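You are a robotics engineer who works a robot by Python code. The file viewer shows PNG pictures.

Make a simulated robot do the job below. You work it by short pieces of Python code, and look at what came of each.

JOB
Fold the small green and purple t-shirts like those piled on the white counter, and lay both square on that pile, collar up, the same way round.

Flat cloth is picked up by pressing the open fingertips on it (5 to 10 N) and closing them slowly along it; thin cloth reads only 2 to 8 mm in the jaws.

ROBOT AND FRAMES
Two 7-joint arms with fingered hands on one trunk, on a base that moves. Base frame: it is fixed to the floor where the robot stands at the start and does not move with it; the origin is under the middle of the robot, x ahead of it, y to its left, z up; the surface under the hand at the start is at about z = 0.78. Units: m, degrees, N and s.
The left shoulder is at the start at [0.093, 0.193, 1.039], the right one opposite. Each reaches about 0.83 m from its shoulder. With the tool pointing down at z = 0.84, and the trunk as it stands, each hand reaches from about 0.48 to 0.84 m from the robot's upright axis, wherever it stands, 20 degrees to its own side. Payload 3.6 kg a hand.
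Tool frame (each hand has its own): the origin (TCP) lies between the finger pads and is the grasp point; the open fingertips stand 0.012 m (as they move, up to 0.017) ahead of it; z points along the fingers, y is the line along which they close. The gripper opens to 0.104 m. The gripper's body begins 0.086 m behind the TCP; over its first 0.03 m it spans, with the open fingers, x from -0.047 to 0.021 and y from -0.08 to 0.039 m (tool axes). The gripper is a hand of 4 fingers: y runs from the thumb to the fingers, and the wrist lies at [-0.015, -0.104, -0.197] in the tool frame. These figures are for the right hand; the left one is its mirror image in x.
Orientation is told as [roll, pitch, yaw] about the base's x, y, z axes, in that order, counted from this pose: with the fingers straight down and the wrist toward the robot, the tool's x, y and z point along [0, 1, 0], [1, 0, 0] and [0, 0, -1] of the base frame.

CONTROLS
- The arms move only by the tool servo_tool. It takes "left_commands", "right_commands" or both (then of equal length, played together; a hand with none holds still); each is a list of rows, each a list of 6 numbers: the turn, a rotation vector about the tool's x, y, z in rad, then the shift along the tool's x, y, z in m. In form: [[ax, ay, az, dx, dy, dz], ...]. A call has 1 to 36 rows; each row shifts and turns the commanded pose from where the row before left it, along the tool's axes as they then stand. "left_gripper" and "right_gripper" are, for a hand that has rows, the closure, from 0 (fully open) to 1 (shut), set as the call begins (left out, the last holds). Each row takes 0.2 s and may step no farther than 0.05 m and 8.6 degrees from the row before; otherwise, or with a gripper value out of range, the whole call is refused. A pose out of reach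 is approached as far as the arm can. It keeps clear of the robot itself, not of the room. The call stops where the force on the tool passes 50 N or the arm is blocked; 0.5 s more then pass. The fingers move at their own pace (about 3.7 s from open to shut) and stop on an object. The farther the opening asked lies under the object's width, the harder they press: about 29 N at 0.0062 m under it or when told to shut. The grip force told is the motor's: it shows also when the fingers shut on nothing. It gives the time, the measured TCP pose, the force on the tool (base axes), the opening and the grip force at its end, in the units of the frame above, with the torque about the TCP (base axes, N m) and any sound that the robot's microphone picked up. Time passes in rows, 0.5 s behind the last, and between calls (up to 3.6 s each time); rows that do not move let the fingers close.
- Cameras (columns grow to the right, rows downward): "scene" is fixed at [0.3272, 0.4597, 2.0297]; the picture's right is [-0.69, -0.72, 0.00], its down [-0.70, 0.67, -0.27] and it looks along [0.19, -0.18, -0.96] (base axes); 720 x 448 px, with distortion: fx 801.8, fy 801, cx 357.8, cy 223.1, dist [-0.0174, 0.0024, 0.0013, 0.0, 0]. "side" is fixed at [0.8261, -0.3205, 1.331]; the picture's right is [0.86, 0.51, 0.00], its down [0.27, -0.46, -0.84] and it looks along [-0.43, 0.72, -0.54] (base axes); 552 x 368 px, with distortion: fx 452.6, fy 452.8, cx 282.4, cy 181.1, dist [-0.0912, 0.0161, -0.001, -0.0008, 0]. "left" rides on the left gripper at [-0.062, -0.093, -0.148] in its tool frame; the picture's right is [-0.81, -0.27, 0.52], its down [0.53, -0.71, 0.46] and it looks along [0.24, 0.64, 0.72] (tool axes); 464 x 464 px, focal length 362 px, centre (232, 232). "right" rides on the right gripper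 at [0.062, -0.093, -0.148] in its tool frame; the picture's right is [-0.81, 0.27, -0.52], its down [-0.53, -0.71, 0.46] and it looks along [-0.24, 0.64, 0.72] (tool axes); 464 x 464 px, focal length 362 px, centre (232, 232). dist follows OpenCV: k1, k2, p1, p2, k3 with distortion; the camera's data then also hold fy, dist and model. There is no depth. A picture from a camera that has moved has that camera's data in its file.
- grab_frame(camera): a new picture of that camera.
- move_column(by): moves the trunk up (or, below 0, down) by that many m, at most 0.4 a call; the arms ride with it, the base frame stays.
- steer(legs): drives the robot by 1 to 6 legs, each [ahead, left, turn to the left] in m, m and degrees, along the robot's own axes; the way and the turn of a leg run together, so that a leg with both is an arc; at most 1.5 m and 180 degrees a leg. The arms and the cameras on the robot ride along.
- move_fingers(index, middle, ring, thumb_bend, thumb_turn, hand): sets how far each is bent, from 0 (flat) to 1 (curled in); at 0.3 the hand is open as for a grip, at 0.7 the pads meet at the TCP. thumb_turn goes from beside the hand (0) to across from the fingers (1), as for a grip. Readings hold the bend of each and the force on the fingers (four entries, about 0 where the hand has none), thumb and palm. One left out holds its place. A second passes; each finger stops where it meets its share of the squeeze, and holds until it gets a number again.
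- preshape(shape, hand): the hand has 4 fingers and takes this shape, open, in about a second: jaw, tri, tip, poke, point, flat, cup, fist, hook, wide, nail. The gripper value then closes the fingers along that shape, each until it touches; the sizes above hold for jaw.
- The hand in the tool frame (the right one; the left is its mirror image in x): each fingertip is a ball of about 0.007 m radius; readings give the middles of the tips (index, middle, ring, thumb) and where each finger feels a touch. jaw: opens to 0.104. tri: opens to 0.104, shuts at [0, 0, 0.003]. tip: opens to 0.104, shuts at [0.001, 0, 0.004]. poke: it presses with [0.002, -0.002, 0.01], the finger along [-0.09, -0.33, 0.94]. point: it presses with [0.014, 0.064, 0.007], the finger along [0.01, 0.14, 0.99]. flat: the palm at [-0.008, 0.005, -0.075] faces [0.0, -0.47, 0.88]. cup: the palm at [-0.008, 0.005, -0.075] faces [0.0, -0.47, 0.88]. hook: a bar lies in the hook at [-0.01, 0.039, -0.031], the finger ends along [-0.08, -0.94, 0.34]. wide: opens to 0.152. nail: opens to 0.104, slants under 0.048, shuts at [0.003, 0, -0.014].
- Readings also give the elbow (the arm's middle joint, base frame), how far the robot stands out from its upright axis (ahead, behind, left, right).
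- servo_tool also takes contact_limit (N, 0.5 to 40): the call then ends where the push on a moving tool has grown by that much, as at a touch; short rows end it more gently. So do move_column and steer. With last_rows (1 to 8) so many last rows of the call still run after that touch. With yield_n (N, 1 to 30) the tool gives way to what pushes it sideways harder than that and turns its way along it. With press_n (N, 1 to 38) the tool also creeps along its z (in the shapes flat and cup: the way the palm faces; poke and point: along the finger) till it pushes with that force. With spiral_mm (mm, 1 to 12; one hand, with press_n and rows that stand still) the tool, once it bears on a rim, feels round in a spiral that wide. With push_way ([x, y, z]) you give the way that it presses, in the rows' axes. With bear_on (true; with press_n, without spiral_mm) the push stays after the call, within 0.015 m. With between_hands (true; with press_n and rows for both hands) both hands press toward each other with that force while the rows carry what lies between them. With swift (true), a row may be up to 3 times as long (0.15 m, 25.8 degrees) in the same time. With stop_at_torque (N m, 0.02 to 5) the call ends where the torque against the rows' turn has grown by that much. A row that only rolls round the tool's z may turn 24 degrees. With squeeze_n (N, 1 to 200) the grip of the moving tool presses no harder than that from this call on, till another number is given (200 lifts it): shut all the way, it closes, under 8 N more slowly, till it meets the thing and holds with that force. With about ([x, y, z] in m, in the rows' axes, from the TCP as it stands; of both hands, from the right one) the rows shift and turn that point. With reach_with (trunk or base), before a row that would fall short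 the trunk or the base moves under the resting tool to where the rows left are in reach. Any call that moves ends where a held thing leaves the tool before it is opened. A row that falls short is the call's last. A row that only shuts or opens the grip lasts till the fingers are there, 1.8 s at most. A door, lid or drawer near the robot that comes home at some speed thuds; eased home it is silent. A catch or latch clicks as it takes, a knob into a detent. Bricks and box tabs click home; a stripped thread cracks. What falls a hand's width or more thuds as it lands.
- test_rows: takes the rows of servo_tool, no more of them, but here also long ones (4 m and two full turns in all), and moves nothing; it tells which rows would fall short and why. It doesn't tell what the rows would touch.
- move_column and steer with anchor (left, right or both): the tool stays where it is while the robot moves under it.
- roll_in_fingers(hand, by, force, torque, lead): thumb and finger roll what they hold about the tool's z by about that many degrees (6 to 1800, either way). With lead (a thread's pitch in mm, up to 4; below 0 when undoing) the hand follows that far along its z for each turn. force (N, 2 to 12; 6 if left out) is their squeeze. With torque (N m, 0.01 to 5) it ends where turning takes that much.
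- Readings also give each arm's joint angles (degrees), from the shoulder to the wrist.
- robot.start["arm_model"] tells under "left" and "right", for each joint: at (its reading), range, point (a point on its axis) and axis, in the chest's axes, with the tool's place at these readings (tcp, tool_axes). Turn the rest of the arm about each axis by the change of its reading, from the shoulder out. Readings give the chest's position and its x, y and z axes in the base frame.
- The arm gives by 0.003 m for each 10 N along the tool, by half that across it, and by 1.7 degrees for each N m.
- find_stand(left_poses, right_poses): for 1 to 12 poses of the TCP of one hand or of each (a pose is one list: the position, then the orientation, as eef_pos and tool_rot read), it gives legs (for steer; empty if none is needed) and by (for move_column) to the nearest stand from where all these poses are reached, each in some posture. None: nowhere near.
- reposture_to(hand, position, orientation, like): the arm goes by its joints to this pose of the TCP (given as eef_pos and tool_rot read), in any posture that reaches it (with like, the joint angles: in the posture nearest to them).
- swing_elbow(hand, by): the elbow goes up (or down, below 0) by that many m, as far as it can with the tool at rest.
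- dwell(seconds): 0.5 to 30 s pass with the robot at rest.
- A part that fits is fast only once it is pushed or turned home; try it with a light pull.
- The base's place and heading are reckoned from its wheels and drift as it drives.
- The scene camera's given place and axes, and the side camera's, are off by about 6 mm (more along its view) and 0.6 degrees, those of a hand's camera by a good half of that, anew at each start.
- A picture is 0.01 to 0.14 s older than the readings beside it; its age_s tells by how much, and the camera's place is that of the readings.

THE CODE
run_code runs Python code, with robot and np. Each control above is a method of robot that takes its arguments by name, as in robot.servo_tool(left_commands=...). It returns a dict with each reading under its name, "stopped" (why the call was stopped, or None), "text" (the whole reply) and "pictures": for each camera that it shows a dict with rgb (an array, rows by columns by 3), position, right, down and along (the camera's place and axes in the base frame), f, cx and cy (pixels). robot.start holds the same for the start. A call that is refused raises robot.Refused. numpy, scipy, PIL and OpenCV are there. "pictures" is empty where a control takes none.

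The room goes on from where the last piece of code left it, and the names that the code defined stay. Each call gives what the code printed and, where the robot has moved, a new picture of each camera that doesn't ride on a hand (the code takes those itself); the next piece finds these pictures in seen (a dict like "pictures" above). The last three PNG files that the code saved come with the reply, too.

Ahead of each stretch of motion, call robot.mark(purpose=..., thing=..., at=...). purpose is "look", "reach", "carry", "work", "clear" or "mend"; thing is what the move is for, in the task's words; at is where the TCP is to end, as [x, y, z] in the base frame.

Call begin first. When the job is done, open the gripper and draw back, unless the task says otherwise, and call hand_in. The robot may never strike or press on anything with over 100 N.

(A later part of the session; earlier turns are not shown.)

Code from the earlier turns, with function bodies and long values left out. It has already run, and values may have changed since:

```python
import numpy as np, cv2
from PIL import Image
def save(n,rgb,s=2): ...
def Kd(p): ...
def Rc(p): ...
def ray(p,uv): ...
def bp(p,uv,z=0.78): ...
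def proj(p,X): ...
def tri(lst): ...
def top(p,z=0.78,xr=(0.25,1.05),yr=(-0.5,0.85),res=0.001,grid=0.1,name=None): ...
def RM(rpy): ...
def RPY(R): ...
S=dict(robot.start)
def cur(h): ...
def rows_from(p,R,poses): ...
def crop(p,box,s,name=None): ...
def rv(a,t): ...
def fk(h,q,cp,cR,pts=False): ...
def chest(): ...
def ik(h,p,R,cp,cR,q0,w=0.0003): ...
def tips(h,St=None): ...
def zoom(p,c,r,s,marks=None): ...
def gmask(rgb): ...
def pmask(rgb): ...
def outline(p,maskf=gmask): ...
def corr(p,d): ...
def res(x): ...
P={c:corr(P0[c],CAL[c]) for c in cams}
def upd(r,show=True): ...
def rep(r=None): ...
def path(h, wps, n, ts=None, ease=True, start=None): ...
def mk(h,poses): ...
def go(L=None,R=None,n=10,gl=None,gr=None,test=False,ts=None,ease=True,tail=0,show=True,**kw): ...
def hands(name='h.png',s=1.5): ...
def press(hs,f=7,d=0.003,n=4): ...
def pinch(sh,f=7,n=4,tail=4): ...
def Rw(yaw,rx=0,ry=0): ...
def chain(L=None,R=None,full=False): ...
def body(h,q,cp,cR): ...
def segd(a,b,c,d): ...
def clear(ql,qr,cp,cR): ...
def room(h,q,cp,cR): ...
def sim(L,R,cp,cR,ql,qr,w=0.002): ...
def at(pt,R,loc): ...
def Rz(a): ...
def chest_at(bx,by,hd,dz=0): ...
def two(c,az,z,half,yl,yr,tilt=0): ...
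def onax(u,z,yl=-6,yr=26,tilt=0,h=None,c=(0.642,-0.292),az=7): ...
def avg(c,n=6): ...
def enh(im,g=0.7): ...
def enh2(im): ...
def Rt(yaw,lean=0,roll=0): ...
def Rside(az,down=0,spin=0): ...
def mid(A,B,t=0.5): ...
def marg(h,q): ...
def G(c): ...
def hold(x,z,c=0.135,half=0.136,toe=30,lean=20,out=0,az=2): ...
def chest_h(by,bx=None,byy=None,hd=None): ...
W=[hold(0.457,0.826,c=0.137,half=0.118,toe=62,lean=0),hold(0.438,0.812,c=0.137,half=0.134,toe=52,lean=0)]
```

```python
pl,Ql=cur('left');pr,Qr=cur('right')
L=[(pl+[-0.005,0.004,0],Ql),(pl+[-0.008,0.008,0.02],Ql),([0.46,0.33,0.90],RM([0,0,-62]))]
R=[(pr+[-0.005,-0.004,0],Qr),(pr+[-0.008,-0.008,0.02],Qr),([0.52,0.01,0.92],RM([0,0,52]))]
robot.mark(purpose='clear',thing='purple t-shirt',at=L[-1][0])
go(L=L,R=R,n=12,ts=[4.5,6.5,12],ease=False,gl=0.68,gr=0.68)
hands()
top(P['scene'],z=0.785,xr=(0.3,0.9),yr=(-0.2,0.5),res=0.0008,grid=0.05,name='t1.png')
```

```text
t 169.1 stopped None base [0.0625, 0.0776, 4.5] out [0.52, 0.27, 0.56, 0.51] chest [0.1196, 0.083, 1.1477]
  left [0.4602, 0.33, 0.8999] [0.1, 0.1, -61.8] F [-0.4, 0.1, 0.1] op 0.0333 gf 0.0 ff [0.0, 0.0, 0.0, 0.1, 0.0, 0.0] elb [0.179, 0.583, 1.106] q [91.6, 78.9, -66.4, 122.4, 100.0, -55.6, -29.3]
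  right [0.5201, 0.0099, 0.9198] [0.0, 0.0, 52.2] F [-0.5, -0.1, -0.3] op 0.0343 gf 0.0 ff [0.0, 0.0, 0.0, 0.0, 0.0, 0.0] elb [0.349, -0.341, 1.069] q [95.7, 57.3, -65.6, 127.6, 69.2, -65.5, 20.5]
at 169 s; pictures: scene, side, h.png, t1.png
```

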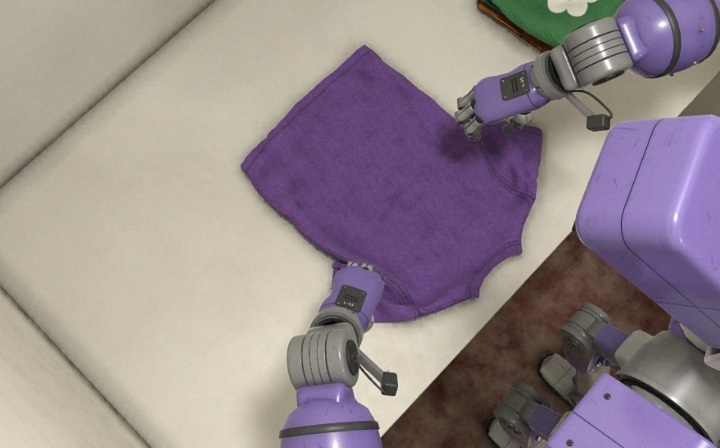

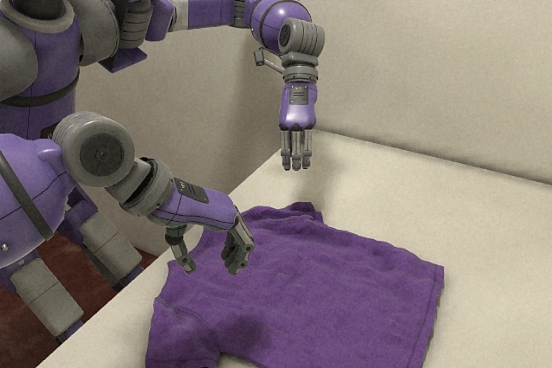

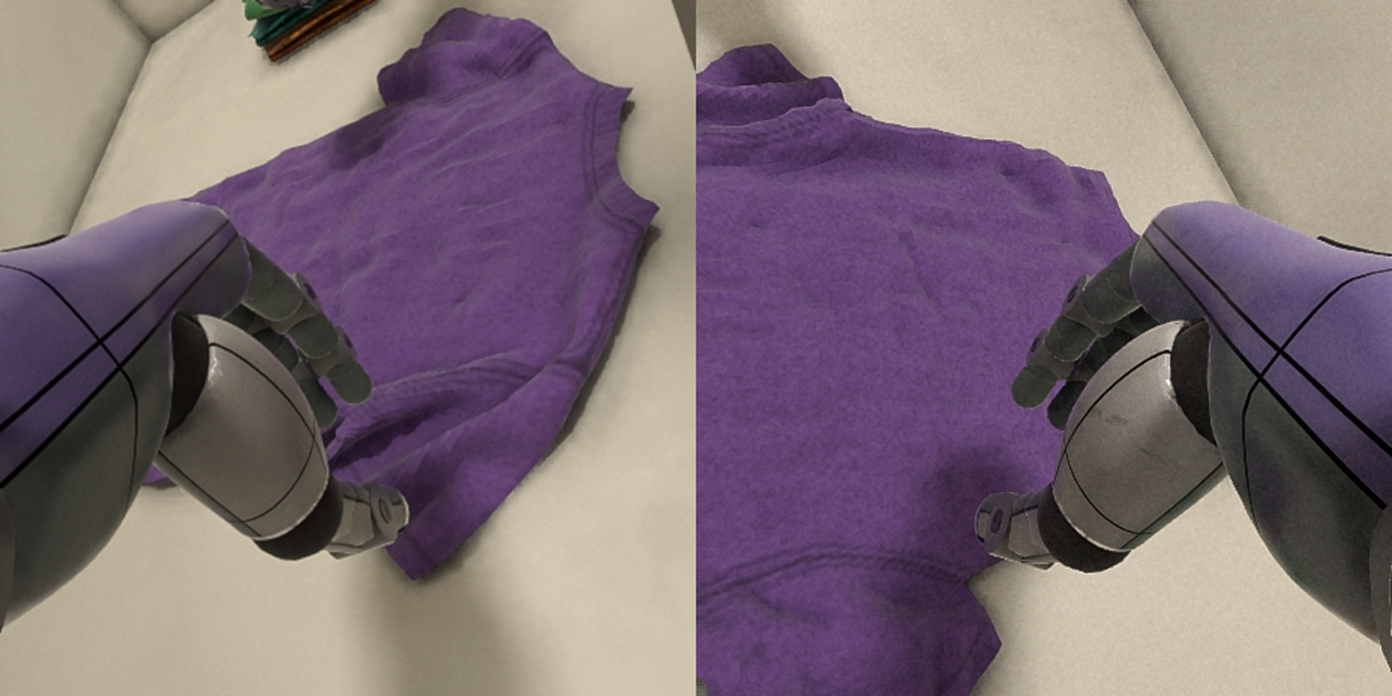

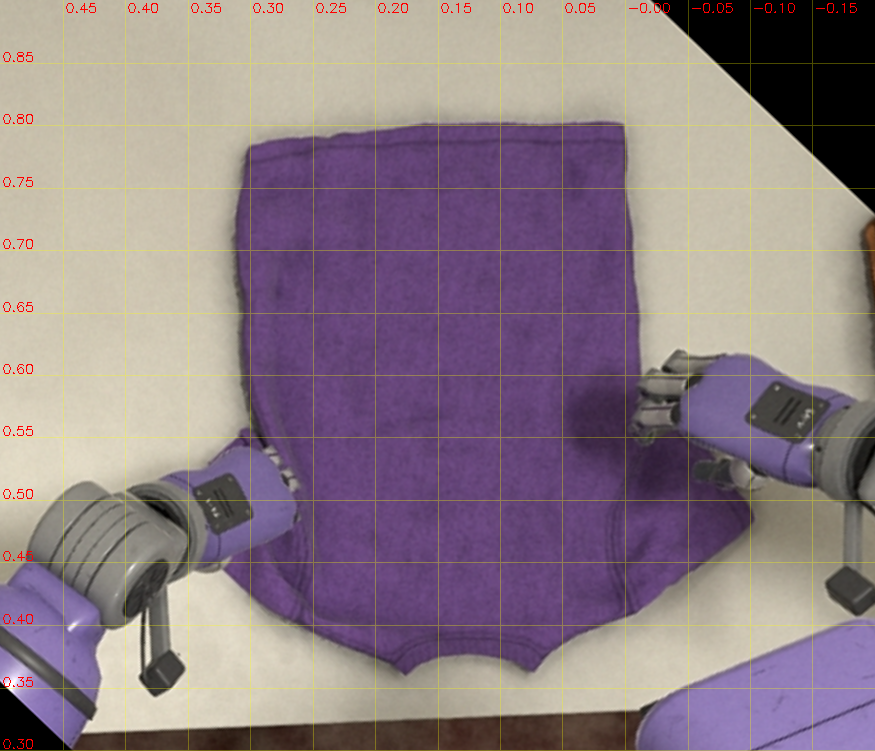

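```python
def arc(p0,p1,hgt,yaw,roll,zend,n=5):
    out=[]
    for t in np.linspace(0,1,n):
        a=np.pi*t; s=(1-np.cos(a))/2; xy=np.array(p0)*(1-s)+np.array(p1)*s
        out.append((np.r_[xy,0.795+hgt*np.sin(a)+(zend-0.795)*s],Rw(yaw,roll*min(1,1.2*t))))
    return out
for b in [(0.1,0.135,0.08,8),(0.05,0.13,0.085,8),(0.0,0.12,0.08,5)]:
    print('stand',b); c_=chest_h(*b)
    ql,qr=sim(arc((0.485,0.335),(0.485,0.11),0.08,-85,38,0.82),arc((0.76,0.283),(0.762,0.21),0.025,65,35,0.82),*c_,S['left_joint angles'],S['right_joint angles'])
    print(' right flap'); sim(arc((0.485,-0.07),(0.485,0.15),0.08,-85,-30,0.82),arc((0.775,0.02),(0.775,0.09),0.025,85,-40,0.82),*c_,ql,qr)
```

```text
stand (0.1, 0.135, 0.08, 8)
0 0 [ 82  71 -72 114 104 -57 -63] [ 99  -4 -69  37  73 -51 -24] [0.144 4.    6.   ] (np.float64(0.065), np.float64(0.048)) (np.float64(0.065), np.float64(0.359))
0 0 [ 93  65 -71 125  91 -70 -38] [ 95   5 -64  50  77 -47 -24] [0.129 4.    6.   ] (np.float64(0.123), np.float64(0.059)) (np.float64(0.085), np.float64(0.359))
0 0 [103  44 -76 129  82 -85 -12] [ 89  12 -57  59  84 -45 -31] [0.113 4.    6.   ] (np.float64(0.149), np.float64(0.123)) (np.float64(0.096), np.float64(0.343))
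0 0 [107  21 -84 120  76 -95   3] [ 81  16 -48  61  95 -44 -44] [0.073 4.    2.   ] (np.float64(0.125), np.float64(0.23)) (np.float64(0.09), np.float64(0.32))
0 0 [103  12 -91 112  69 -93   5] [ 78  15 -44  58 100 -45 -53] [0.053 4.    2.   ] (np.float64(0.069), np.float64(0.276)) (np.float64(0.073), np.float64(0.32))
 right flap
0 0 [ 88   6 -85 103  58 -61   0] [ 92  27 -55  52  91 -72 -66] [0.076 4.    1.   ] (np.float64(0.065), np.float64(0.315)) (np.float64(0.065), np.float64(0.264))
0 0 [ 89  16 -78 114  64 -58  -1] [ 98  24 -62  54  82 -76 -55] [0.073 4.    1.   ] (np.float64(0.125), np.float64(0.259)) (np.float64(0.084), np.float64(0.283))
0 0 [ 85  34 -70 124  78 -51 -14] [104  16 -68  49  75 -82 -48] [0.103 4.    2.   ] (np.float64(0.153), np.float64(0.169)) (np.float64(0.093), np.float64(0.33))
0 0 [ 71  49 -58 123 101 -46 -44] [108   3 -74  34  70 -85 -48] [0.124 4.    2.   ] (np.float64(0.135), np.float64(0.109)) (np.float64(0.085), np.float64(0.359))
0 0 [ 60  51 -54 115 111 -47 -64] [109  -9 -76  14  68 -82 -55] [0.144 4.    2.   ] (np.float64(0.08), np.float64(0.104)) (np.float64(0.067), np.float64(0.359))
stand (0.05, 0.13, 0.085, 8)
0 0 [ 88  73 -68 119 106 -62 -58] [105   0 -70  48  72 -56 -16] [0.144 4.    6.   ] (np.float64(0.065), np.float64(0.038)) (np.float64(0.065), np.float64(0.365))
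0 0 [100  65 -67 128  97 -75 -34] [101   8 -64  58  76 -52 -17] [0.129 4.    6.   ] (np.float64(0.123), np.float64(0.053)) (np.float64(0.085), np.float64(0.365))
0 0 [112  43 -73 129  90 -88  -9] [ 95  16 -58  66  83 -48 -23] [0.113 4.    6.   ] (np.float64(0.149), np.float64(0.122)) (np.float64(0.096), np.float64(0.332))
0 0 [116  19 -82 120  84 -96   6] [ 87  20 -50  69  93 -45 -35] [0.081 4.    2.   ] (np.float64(0.125), np.float64(0.231)) (np.float64(0.09), np.float64(0.306))
0 0 [112  11 -89 114  77 -95   8] [ 83  20 -46  67  98 -45 -42] [0.06 4.   2.  ] (np.float64(0.069), np.float64(0.276)) (np.float64(0.071), np.float64(0.303))
 right flap
0 0 [ 97   4 -84 106  62 -64   5] [ 98  31 -55  59  92 -75 -60] [0.066 4.    0.   ] (np.float64(0.065), np.float64(0.315)) (np.float64(0.065), np.float64(0.252))
0 0 [ 98  14 -76 117  68 -61   4] [104  27 -62  59  84 -81 -51] [0.063 4.    0.   ] (np.float64(0.125), np.float64(0.261)) (np.float64(0.084), np.float64(0.275))
0 0 [ 93  32 -67 127  81 -55  -8] [111  18 -68  54  77 -86 -45] [0.102 4.    2.   ] (np.float64(0.127), np.float64(0.169)) (np.float64(0.093), np.float64(0.322))
0 0 [ 79  49 -56 127 100 -48 -35] [115   7 -74  42  72 -90 -45] [0.126 4.    2.   ] (np.float64(0.112), np.float64(0.101)) (np.float64(0.085), np.float64(0.365))
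0 0 [ 67  53 -53 121 109 -47 -55] [115   0 -77  33  70 -90 -47] [0.15 4.   2.  ] (np.float64(0.08), np.float64(0.09)) (np.float64(0.066), np.float64(0.365))
stand (0.0, 0.12, 0.08, 5)
0 0 [ 93  80 -63 122 112 -65 -56] [112  -6 -67  42  74 -60 -18] [0.144 4.    6.   ] (np.float64(0.065), np.float64(0.039)) (np.float64(0.065), np.float64(0.356))
0 0 [107  69 -62 129 104 -80 -32] [108   2 -63  54  77 -56 -18] [0.129 4.    6.   ] (np.float64(0.123), np.float64(0.056)) (np.float64(0.085), np.float64(0.356))
0 0 [120  47 -68 130  98 -92  -7] [103  10 -56  64  82 -52 -21] [0.113 4.    6.   ] (np.float64(0.149), np.float64(0.126)) (np.float64(0.096), np.float64(0.338))
0 0 [125  23 -78 122  92 -98   7] [ 95  15 -49  68  90 -49 -30] [0.082 4.    2.   ] (np.float64(0.125), np.float64(0.233)) (np.float64(0.069), np.float64(0.309))
0 0 [121  15 -85 117  84 -97  10] [ 91  16 -46  67  94 -48 -36] [0.059 4.    2.   ] (np.float64(0.069), np.float64(0.277)) (np.float64(0.052), np.float64(0.303))
 right flap
0 0 [105   8 -80 111  67 -67  10] [106  26 -55  56  91 -80 -58] [0.046 4.    0.   ] (np.float64(0.065), np.float64(0.318)) (np.float64(0.065), np.float64(0.256))
0 0 [106  17 -72 120  73 -64   8] [113  21 -61  55  84 -85 -51] [0.048 4.    0.   ] (np.float64(0.112), np.float64(0.265)) (np.float64(0.084), np.float64(0.283))
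0 0 [100  36 -61 130  86 -58  -3] [119  11 -67  47  78 -90 -47] [0.089 4.    1.   ] (np.float64(0.105), np.float64(0.172)) (np.float64(0.093), np.float64(0.335))
0 0 [ 84  53 -50 131 104 -51 -29] [123  -3 -73  29  73 -93 -50] [0.111 4.    2.   ] (np.float64(0.087), np.float64(0.1)) (np.float64(0.085), np.float64(0.356))
0 1 [ 71  59 -47 127 112 -48 -49] [124 -13 -76  12  71 -90 -57] [0.128 4.    1.   ] (np.float64(0.073), np.float64(0.084)) (np.float64(0.067), np.float64(0.356))
at 169 s; pictures: none, as the robot has not moved
```

```python
robot.mark(purpose='reach',thing='purple t-shirt',at=[0.53,0.34,0.90])
upd(robot.steer(legs=[[0.072,-0.008,2]]))
hands()
P['scene']=avg('scene',3)
ts=[top(P[c],z=0.787,xr=(0.33,0.85),yr=(-0.15,0.45),res=0.001,grid=0.05) for c in ['scene','left','right']]
Image.fromarray(np.hstack(ts)).save('t1.png')
```

```text
t 170.6 stopped None base [0.1302, 0.0785, 6.2] out [0.52, 0.27, 0.56, 0.51] chest [0.1901, 0.0836, 1.1477]
  left [0.5222, 0.3421, 0.8997] [0.1, 0.2, -59.8] F [-0.5, 0.0, 0.0] op 0.0333 gf 0.1 ff [0.0, 0.0, 0.0, 0.0, 0.0, 0.1] elb [0.233, 0.585, 1.106] q [91.6, 78.9, -66.4, 122.4, 99.9, -55.6, -29.2]
  right [0.5927, 0.0239, 0.9196] [0.0, 0.0, 54.1] F [-0.4, 0.1, -0.1] op 0.0343 gf 0.0 ff [0.0, 0.0, 0.0, 0.0, 0.1, 0.1] elb [0.434, -0.333, 1.069] q [95.6, 57.4, -65.6, 127.7, 69.1, -65.5, 20.6]
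at 171 s; pictures: scene, side, h.png, t1.png
```

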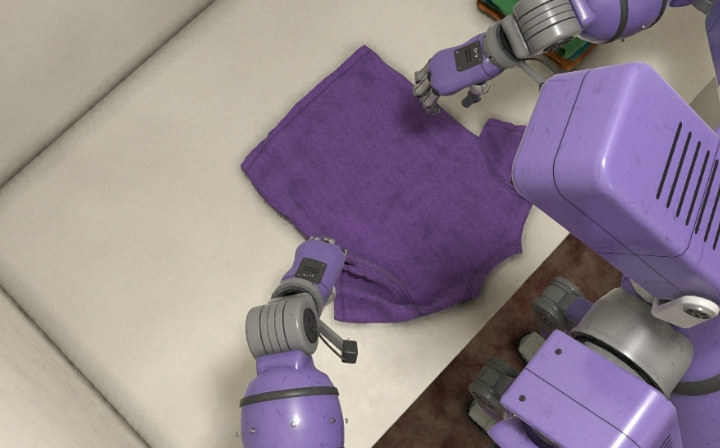

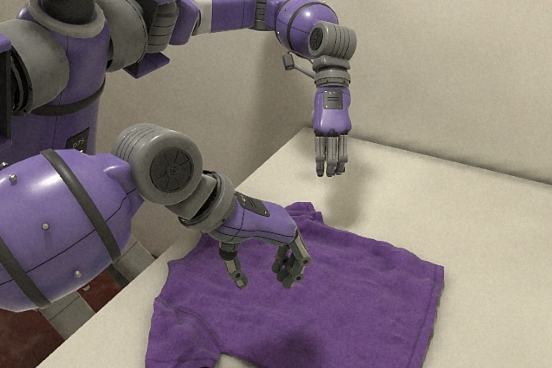

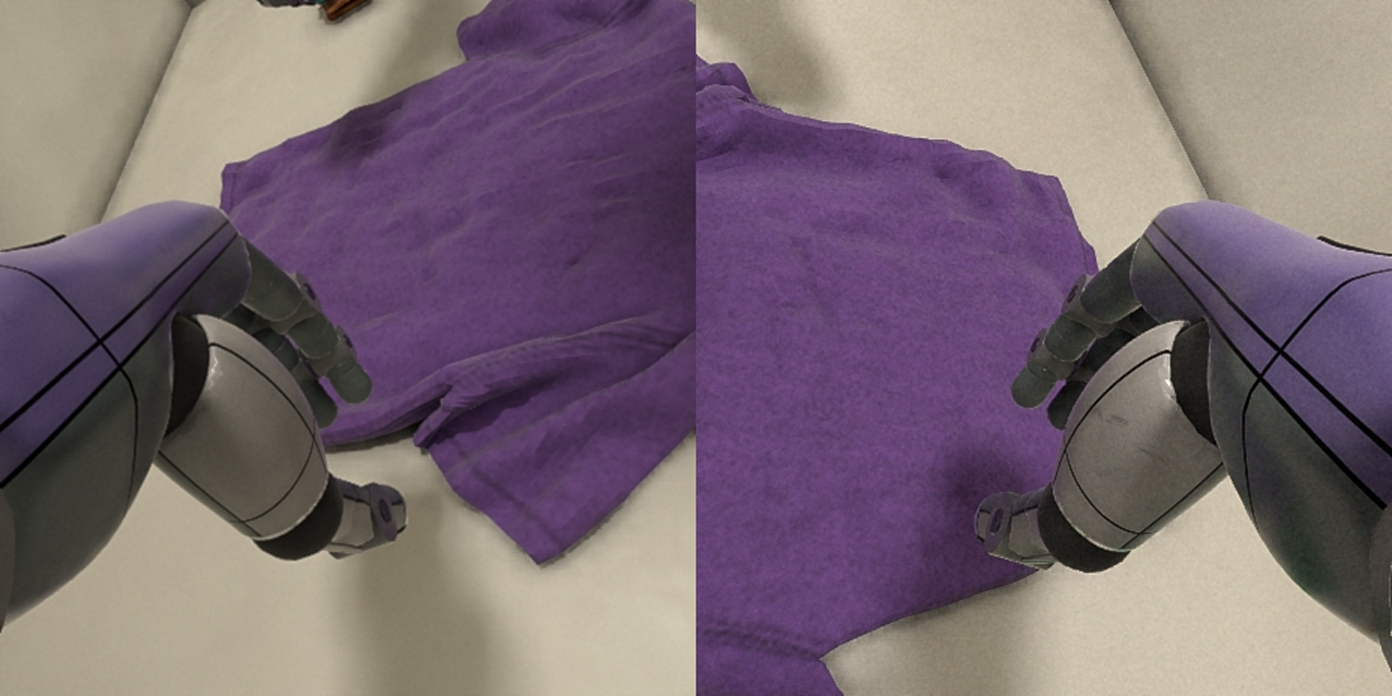

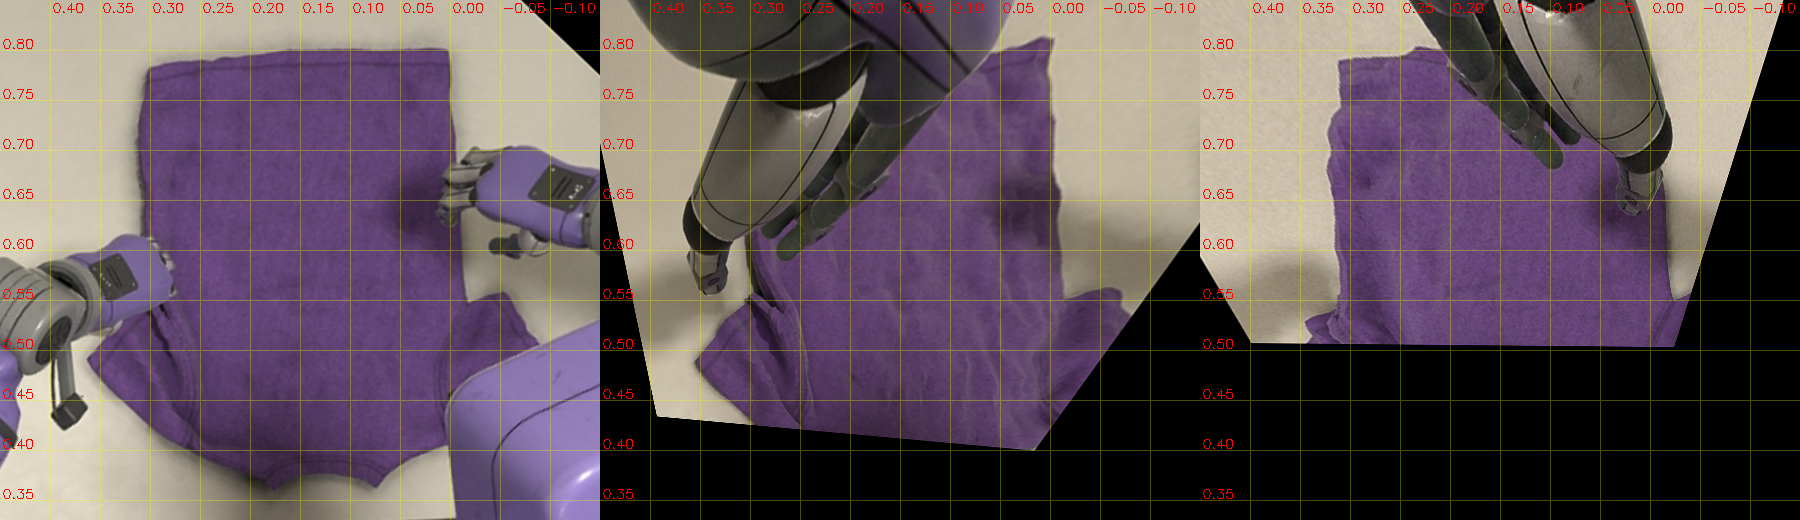

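```python
robot.mark(purpose='reach',thing='purple t-shirt',at=[0.49,0.33,0.797])
L=[([0.492,0.331,0.85],[0,0,-84]),([0.49,0.33,0.802],[0,0,-88])]
R=[([0.745,0.265,0.86],[0,0,68]),([0.755,0.282,0.802],[0,0,70])]
r=go(L=L,R=R,n=13,ts=[3,4],gl=0.71,gr=0.72,show=False)
if r:
    hands('a.png')
    press(['left','right'],d=0.005)
    robot.mark(purpose='work',thing='purple t-shirt',at=[0.49,0.318,0.794])
    pinch({'left':0.012,'right':-0.012},tail=3)
    print(S['left_fingertips'],S['right_fingertips'])
    hands()
    top(P['scene'],z=0.787,xr=(0.33,0.85),yr=(-0.15,0.45),res=0.001,grid=0.05,name='t1.png')
```

```text
t 175.2 stopped None base [0.1304, 0.0785, 6.2] out [0.7, 0.27, 0.55, 0.26] chest [0.1896, 0.0829, 1.1482]
  left [0.4902, 0.3292, 0.7929] [0.1, -0.1, -88.0] F [-0.2, -1.0, 7.5] op 0.0208 gf 0.5 ff [0.1, 0.1, 0.0, 0.0, 0.1, 0.0] elb [0.258, 0.573, 1.063] q [80.2, 70.9, -71.1, 112.3, 105.6, -57.8, -66.8]
  right [0.7548, 0.2829, 0.7934] [-0.2, -0.1, 70.2] F [-1.1, -0.8, 9.0] op 0.0271 gf 0.1 ff [0.1, 0.0, 0.0, 0.0, 0.0, 0.0] elb [0.506, 0.012, 1.05] q [102.3, -10.7, -78.8, 24.8, 91.6, -48.5, -38.3]
t 176.7 stopped stopped in row 6 (left hand): the held thing left the tool; the commanded pose is now the measured one base [0.1304, 0.0785, 6.2] out [0.69, 0.27, 0.55, 0.26] chest [0.1899, 0.0834, 1.1482]
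  left [0.4907, 0.3184, 0.7932] [0.0, 0.0, -87.9] F [-1.5, 0.8, 9.2] op 0.0 gf 0.1 ff [0.0, 0.0, 0.1, 0.0, 0.1, 0.1] elb [0.263, 0.57, 1.059] q [80.4, 69.7, -71.2, 113.4, 103.8, -57.5, -64.1]
  right [0.7514, 0.2742, 0.7947] [-0.1, -0.1, 70.1] F [-0.1, 0.8, 2.7] op 0.0 gf 2.8 ff [0.0, 0.0, 0.1, 0.1, 0.0, 0.1] elb [0.514, -0.014, 1.045] q [101.9, -5.6, -80.3, 34.2, 89.4, -48.1, -32.6]
[[-0.0064, 0.0045, 0.0034], [0.0112, 0.0051, 0.0036], [0.027, 0.0021, -0.0002], [0.0011, 0.0072, -0.0012]] [[0.0056, 0.0043, 0.0042], [-0.0125, 0.0031, 0.0052], [-0.0281, -0.0006, -0.0005], [-0.0014, -0.0086, 0.004]]
at 177 s; pictures: scene, side, a.png, h.png, t1.png
```

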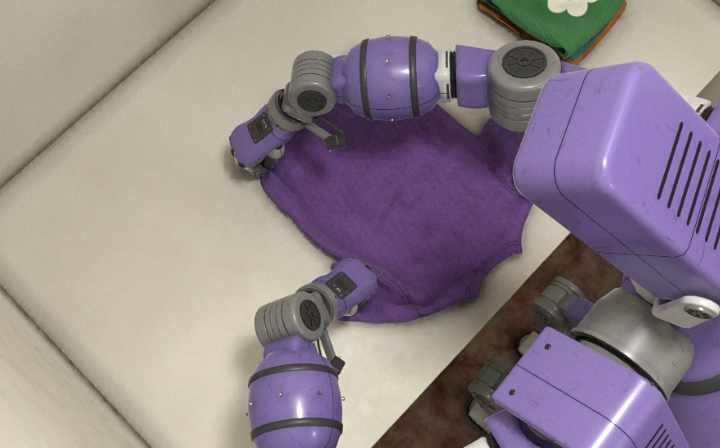

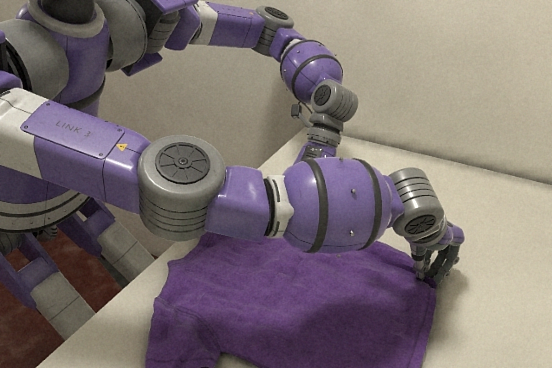

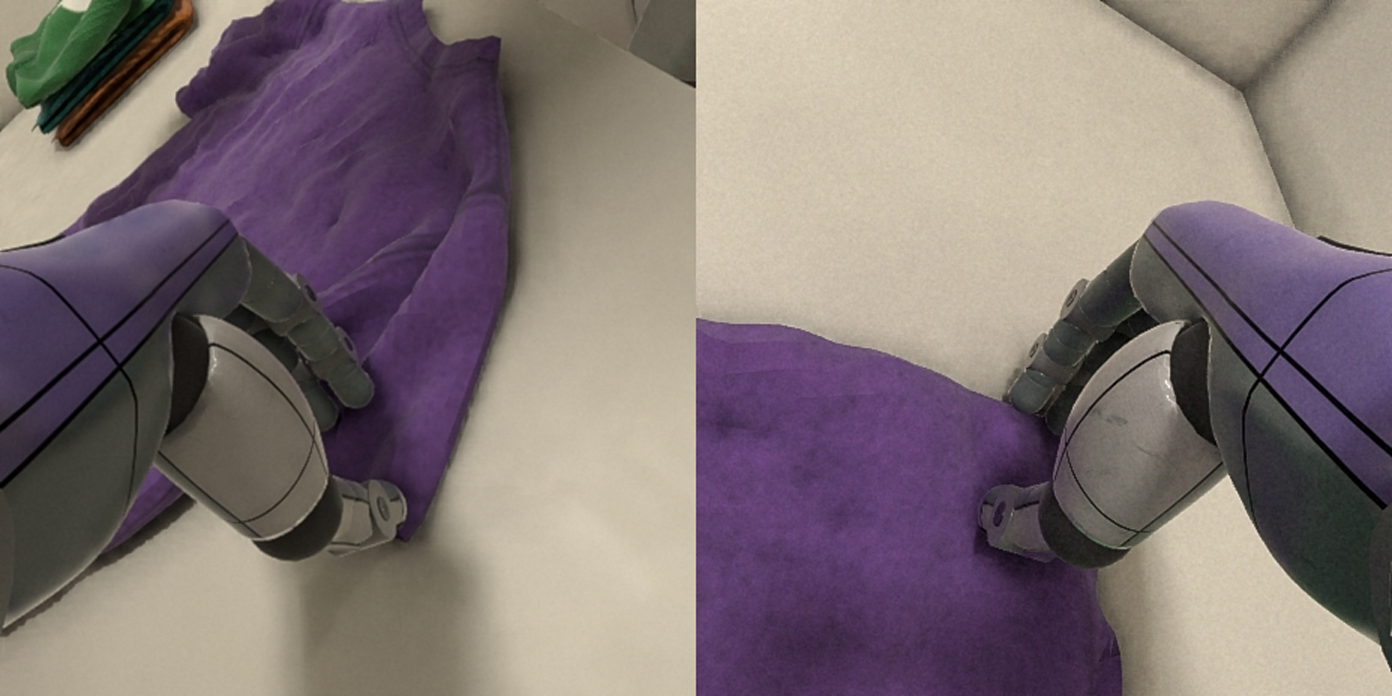

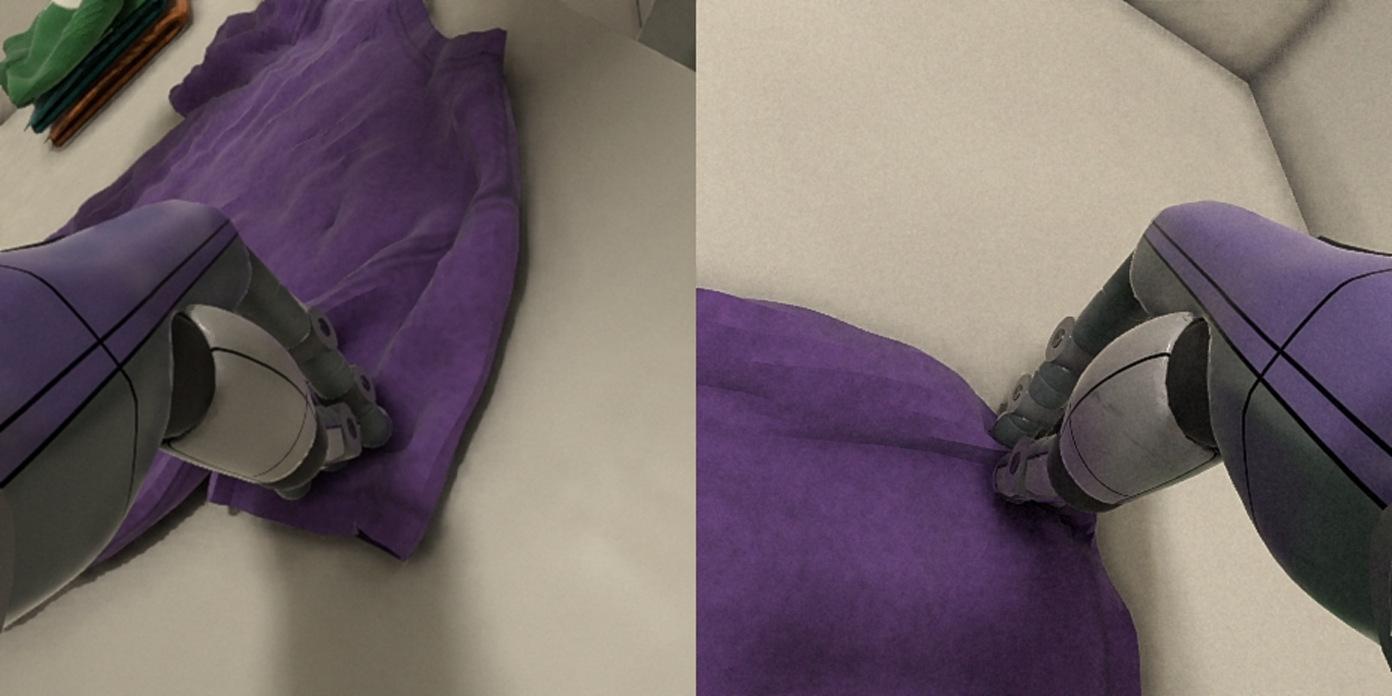

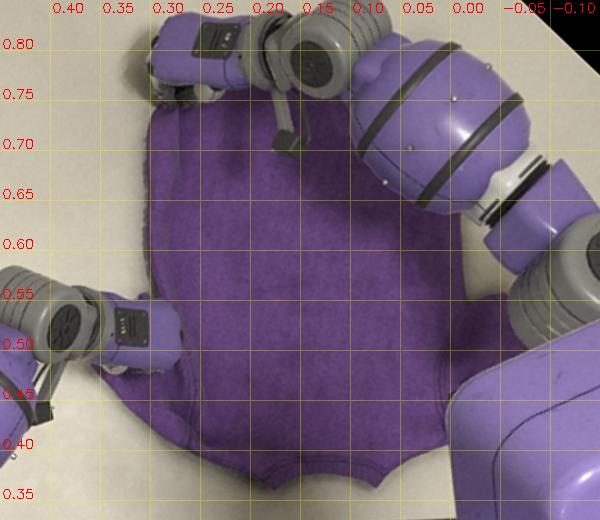

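```python
robot.mark(purpose='mend',thing='purple t-shirt',at=[0.488,0.326,0.797])
go(L=[([0.49,0.32,0.81],[0,0,-88]),([0.488,0.324,0.811],[0,0,-88]),([0.487,0.325,0.802],[0,0,-88])],n=10,ts=[1.5,8,10],ease=False,gl=0.62,show=True)
print(S['left_fingertips'],S['left_bend'])
press(['left'],d=0.005)
print(S['left_fingertips'],S['left_bend'])
hands('a.png')
```

```text
t 179.4 stopped None base [0.1304, 0.0785, 6.2] out [0.69, 0.27, 0.55, 0.26] chest [0.1904, 0.0835, 1.1481]
  left [0.4869, 0.3253, 0.7985] [0.0, 0.1, -87.9] F [-0.3, 0.2, 0.1] op 0.0393 gf 0.0 ff [0.0, 0.0, 0.0, 0.0, 0.0, 0.1] elb [0.256, 0.573, 1.064] q [80.1, 71.3, -70.3, 114.1, 104.7, -58.1, -64.7]
  right [0.7518, 0.2739, 0.7942] [-0.1, -0.1, 70.1] F [-0.3, -0.4, 3.4] op 0.0 gf 29.1 ff [0.0, 0.0, 0.0, 0.0, 0.0, 0.0] elb [0.514, -0.015, 1.045] q [101.9, -5.6, -80.4, 34.2, 89.4, -48.1, -32.5]
[[-0.0067, 0.0262, 0.0042], [0.0112, 0.0271, 0.0036], [0.0272, 0.0274, -0.0006], [0.0004, -0.0277, 0.0022]] [0.55, 0.55, 0.55, 0.55, 1.0]
t 181.0 stopped None base [0.1304, 0.0785, 6.2] out [0.69, 0.27, 0.55, 0.26] chest [0.19, 0.0834, 1.1482]
  left [0.4871, 0.3248, 0.7941] [0.1, 0.0, -87.9] F [-1.3, 1.5, 9.0] op 0.0363 gf 0.1 ff [0.1, 0.0, 0.0, 0.0, 0.0, 0.0] elb [0.257, 0.573, 1.062] q [79.5, 70.9, -70.3, 113.7, 104.5, -57.7, -65.2]
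  right [0.7516, 0.2738, 0.7943] [-0.1, -0.1, 70.1] F [0.2, 0.0, 3.4] op 0.0 gf 29.2 ff [0.0, 0.1, 0.0, 0.0, 0.1, 0.0] elb [0.514, -0.015, 1.045] q [101.8, -5.6, -80.3, 34.2, 89.4, -48.1, -32.6]
[[-0.006, 0.027, 0.0043], [0.0112, 0.0263, 0.0039], [0.0272, 0.0274, -0.0006], [-0.0007, -0.0282, 0.004]] [0.55, 0.55, 0.55, 0.57, 1.0]
at 181 s; pictures: scene, side, a.png
```

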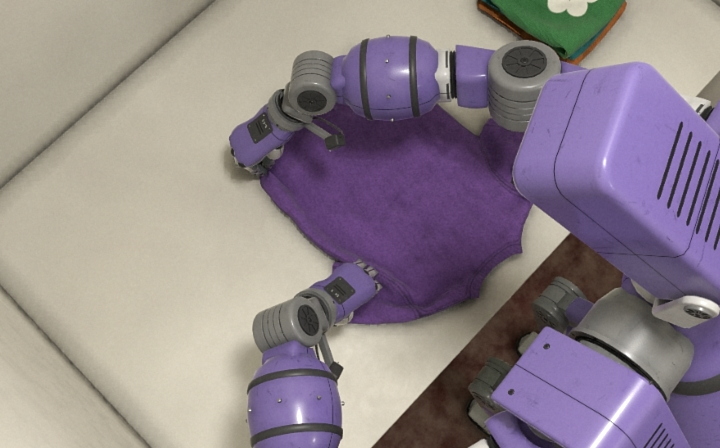

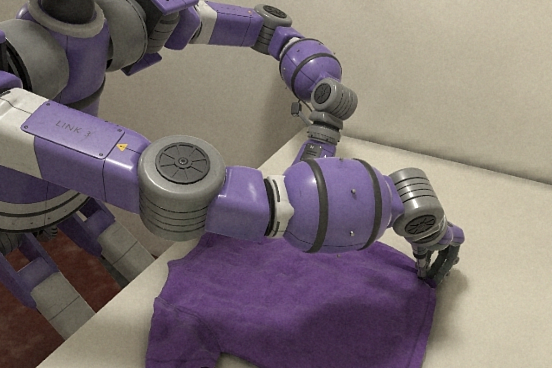

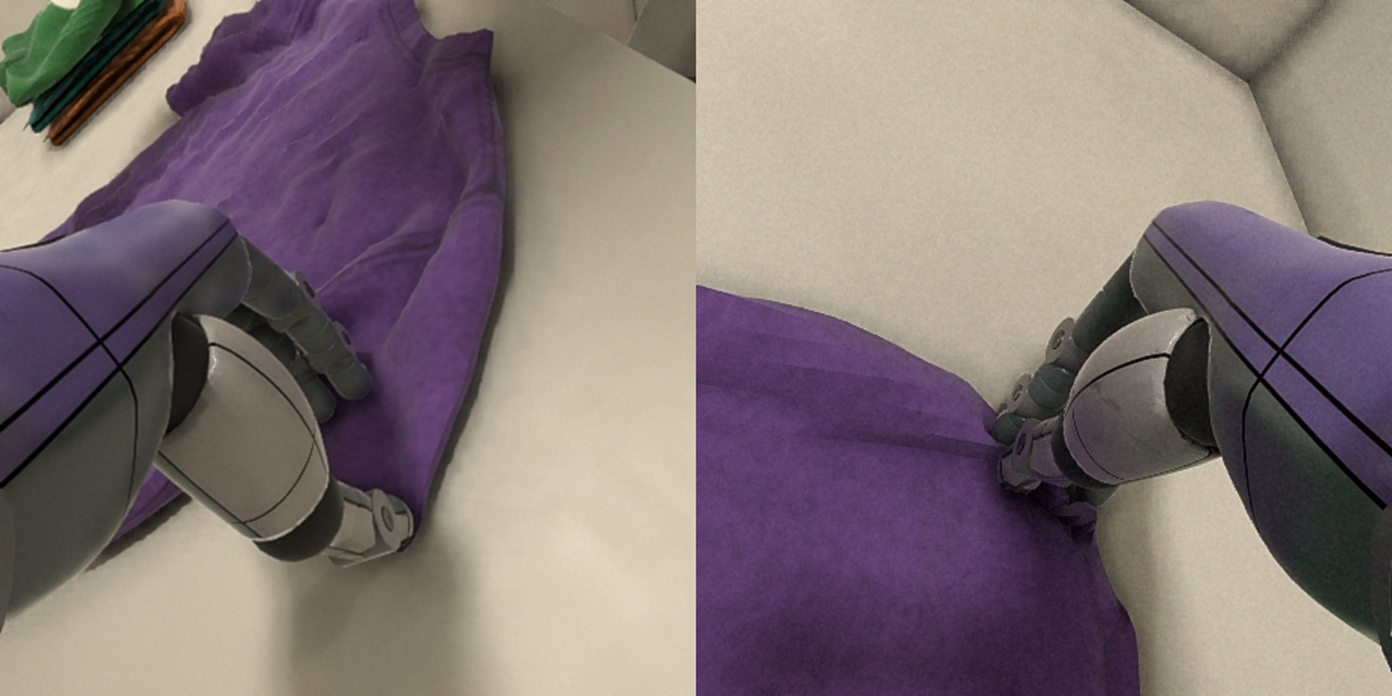

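```python
robot.mark(purpose='work',thing='purple t-shirt',at=[0.487,0.318,0.794])
pinch({'left':0.008},f=8,tail=4)
print(S['left_fingertips'],S['left_bend'])
hands('a.png')
```

```text
t 183.1 stopped None base [0.1304, 0.0785, 6.2] out [0.69, 0.27, 0.55, 0.26] chest [0.19, 0.0833, 1.1482]
  left [0.4878, 0.3167, 0.7943] [0.1, 0.0, -87.9] F [-0.9, 0.6, 9.3] op 0.0 gf 29.3 ff [0.0, 0.0, 0.0, 0.0, 0.0, 0.0] elb [0.261, 0.571, 1.059] q [79.6, 70.1, -70.4, 114.4, 103.2, -57.4, -63.4]
  right [0.7515, 0.2738, 0.7943] [-0.1, -0.1, 70.1] F [0.2, -0.3, 3.4] op 0.0 gf 29.3 ff [0.0, 0.0, 0.0, 0.0, 0.0, 0.0] elb [0.514, -0.014, 1.045] q [101.8, -5.6, -80.3, 34.2, 89.4, -48.1, -32.6]
[[-0.006, 0.0037, 0.005], [0.0109, 0.0043, 0.0035], [0.0262, -0.0004, 0.0013], [0.0011, -0.0084, 0.0041]] [0.67, 0.71, 0.72, 0.7, 1.0]
at 183 s; pictures: scene, side, a.png
```

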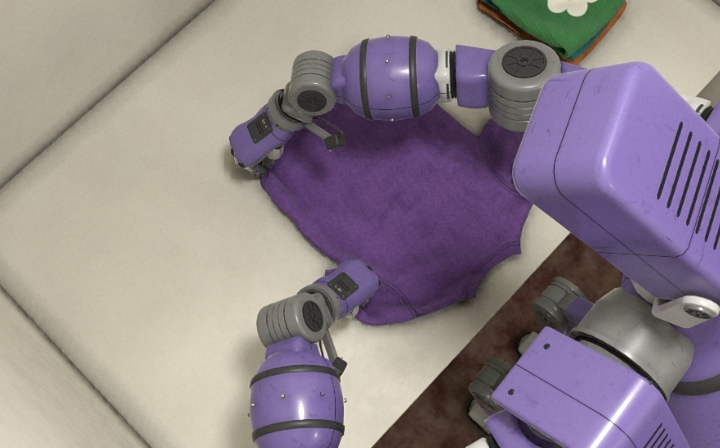

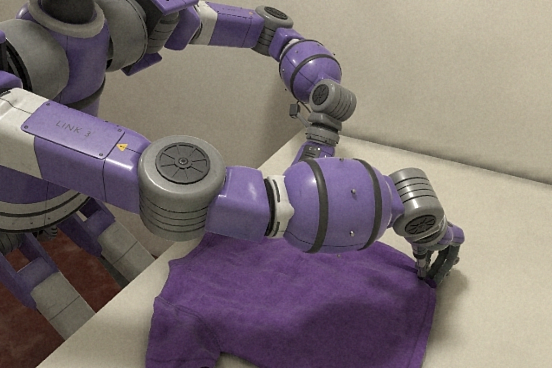

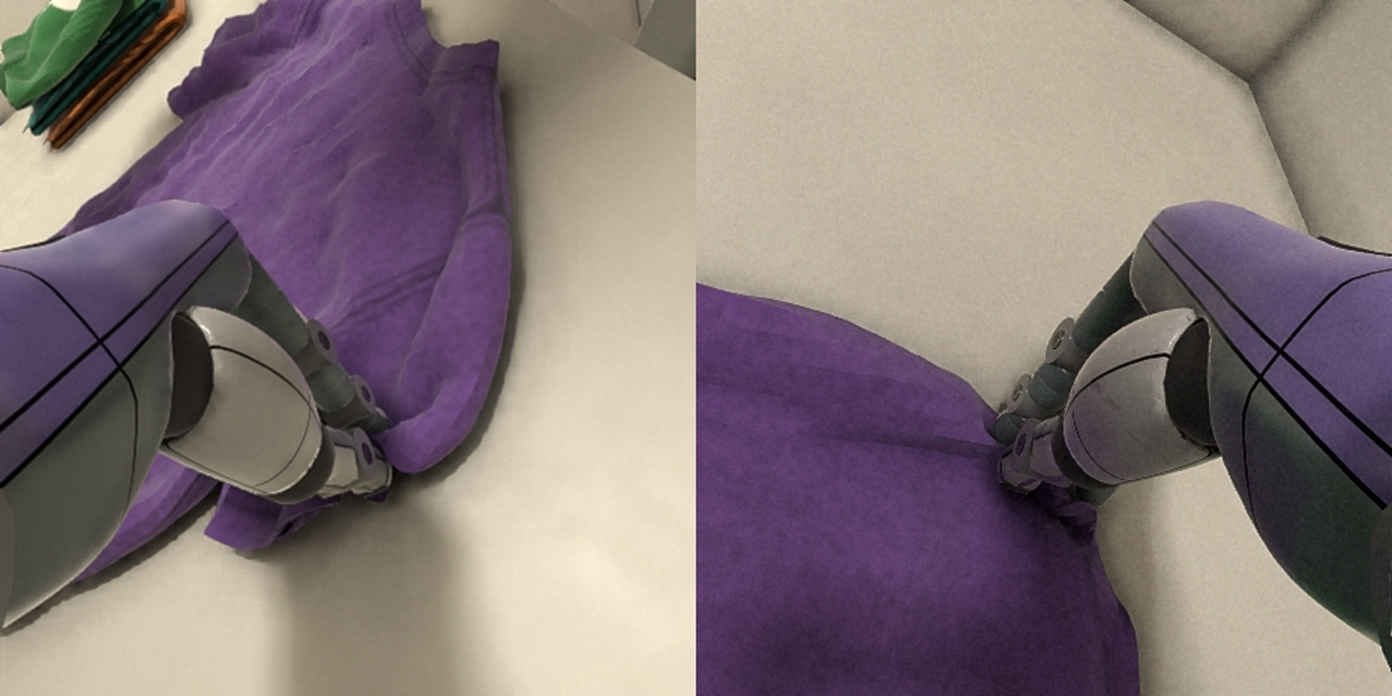

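```python
ks=[0.1,0.4,0.7,0.95,1]
L=[(p,Rw(-88,42*k_)) for p,k_ in zip([[0.486,0.305,0.835],[0.484,0.268,0.868],[0.485,0.22,0.878],[0.488,0.168,0.862],[0.49,0.132,0.826]],ks)]
R=[(p,Rw(70,38*k_)) for p,k_ in zip([[0.752,0.27,0.812],[0.752,0.256,0.826],[0.753,0.237,0.832],[0.754,0.215,0.83],[0.755,0.199,0.822]],ks)]
robot.mark(purpose='work',thing='purple t-shirt',at=L[-1][0])
go(L=L,R=R,n=16,ts=[1,2,3,4,5])
hands()
top(P['scene'],z=0.79,xr=(0.33,0.85),yr=(-0.15,0.45),res=0.001,grid=0.05,name='t1.png')
```

```text
t 186.9 stopped None base [0.1304, 0.0785, 6.2] out [0.68, 0.27, 0.3, 0.33] chest [0.1908, 0.0836, 1.1481]
  left [0.4895, 0.1323, 0.8219] [1.8, 41.6, -87.3] F [0.6, -0.5, -0.9] op 0.0 gf 29.0 ff [0.0, 0.0, 0.1, 0.0, 0.0, 0.1] elb [0.467, 0.367, 1.03] q [99.7, 16.0, -88.2, 112.1, 68.7, -98.3, 0.1]
  right [0.7553, 0.1988, 0.8207] [14.9, -35.3, 65.2] F [-0.3, -0.3, -0.2] op 0.0 gf 28.5 ff [0.0, 0.0, 0.1, 0.0, 0.1, 0.1] elb [0.481, -0.1391, 0.954] q [80.0, 15.4, -49.2, 53.9, 114.8, -46.1, -66.9]
at 187 s; pictures: scene, side, h.png, t1.png
```

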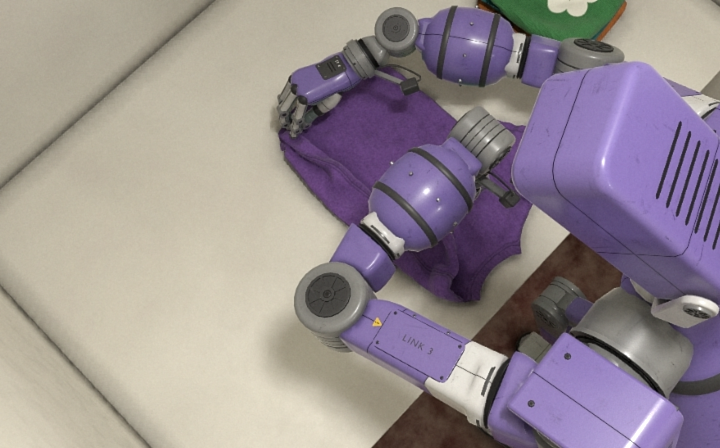

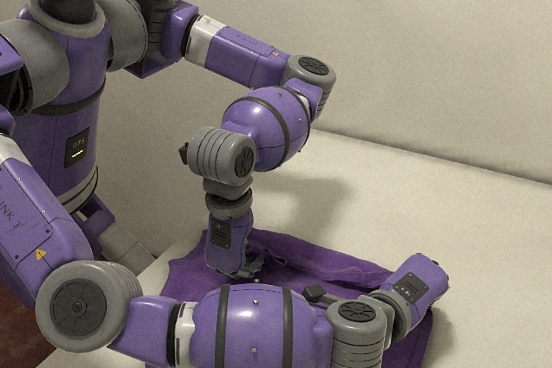

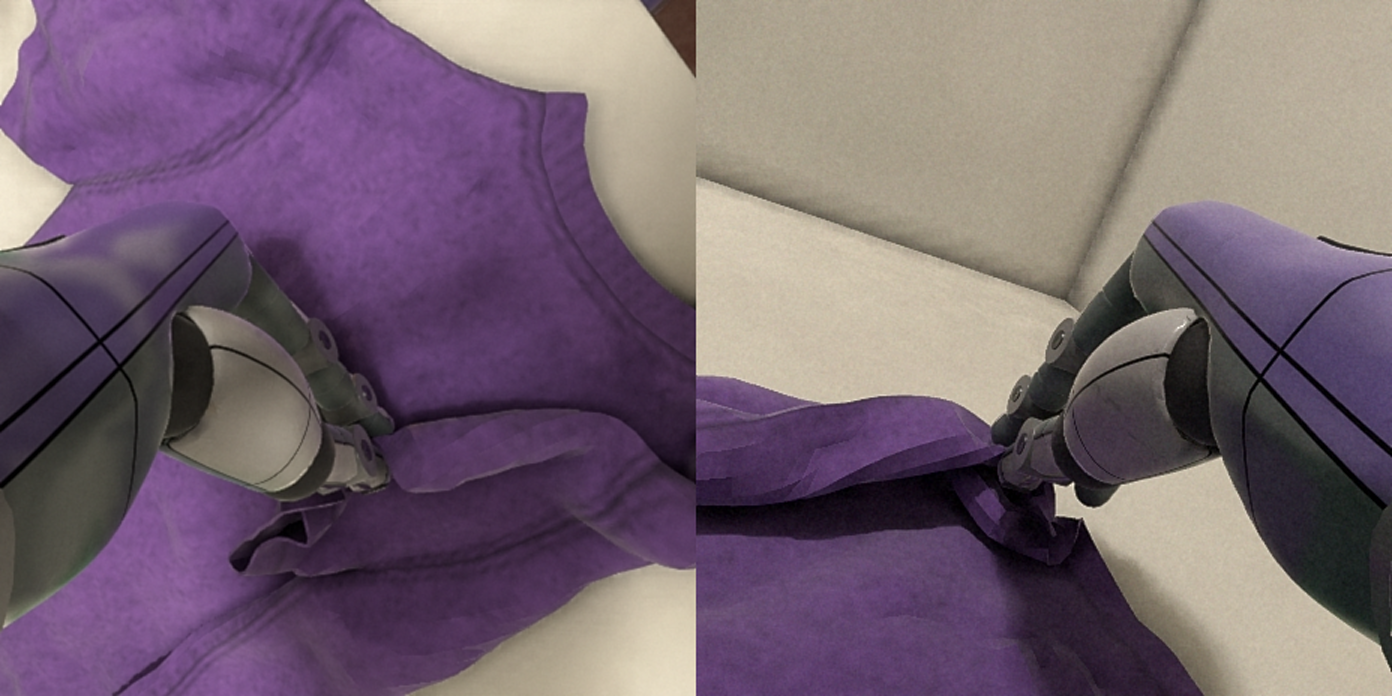

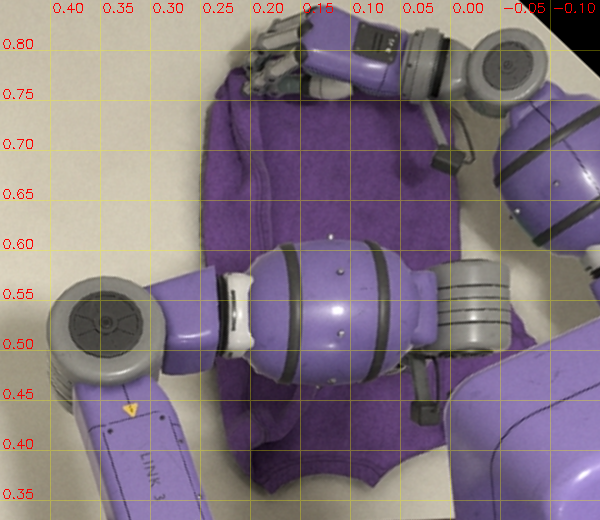

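```python
robot.mark(purpose='work',thing='purple t-shirt',at=[0.466,0.112,0.817])
go(L=[([0.466,0.112,0.817],Rw(-88,44))],R=[([0.762,0.192,0.819],Rw(70,38))],n=5)
hands()
top(P['scene'],z=0.79,xr=(0.33,0.85),yr=(-0.15,0.45),res=0.001,grid=0.05,name='t1.png')
```

```text
t 188.4 stopped None base [0.1304, 0.0785, 6.2] out [0.69, 0.27, 0.28, 0.33] chest [0.1907, 0.0836, 1.1481]
  left [0.466, 0.1123, 0.8173] [1.7, 44.1, -87.4] F [1.0, -0.5, -1.1] op 0.0 gf 28.9 ff [0.0, 0.1, 0.0, 0.1, 0.0, 0.0] elb [0.471, 0.34, 1.022] q [98.6, 10.9, -90.1, 112.0, 68.1, -101.2, 5.4]
  right [0.7626, 0.1913, 0.8193] [14.9, -35.3, 65.2] F [-0.7, -0.1, 0.1] op 0.0 gf 28.9 ff [0.0, 0.0, 0.1, 0.0, 0.0, 0.0] elb [0.484, -0.136, 0.957] q [80.7, 14.8, -48.2, 50.8, 115.5, -48.0, -69.0]
at 189 s; pictures: scene, side, h.png, t1.png
```

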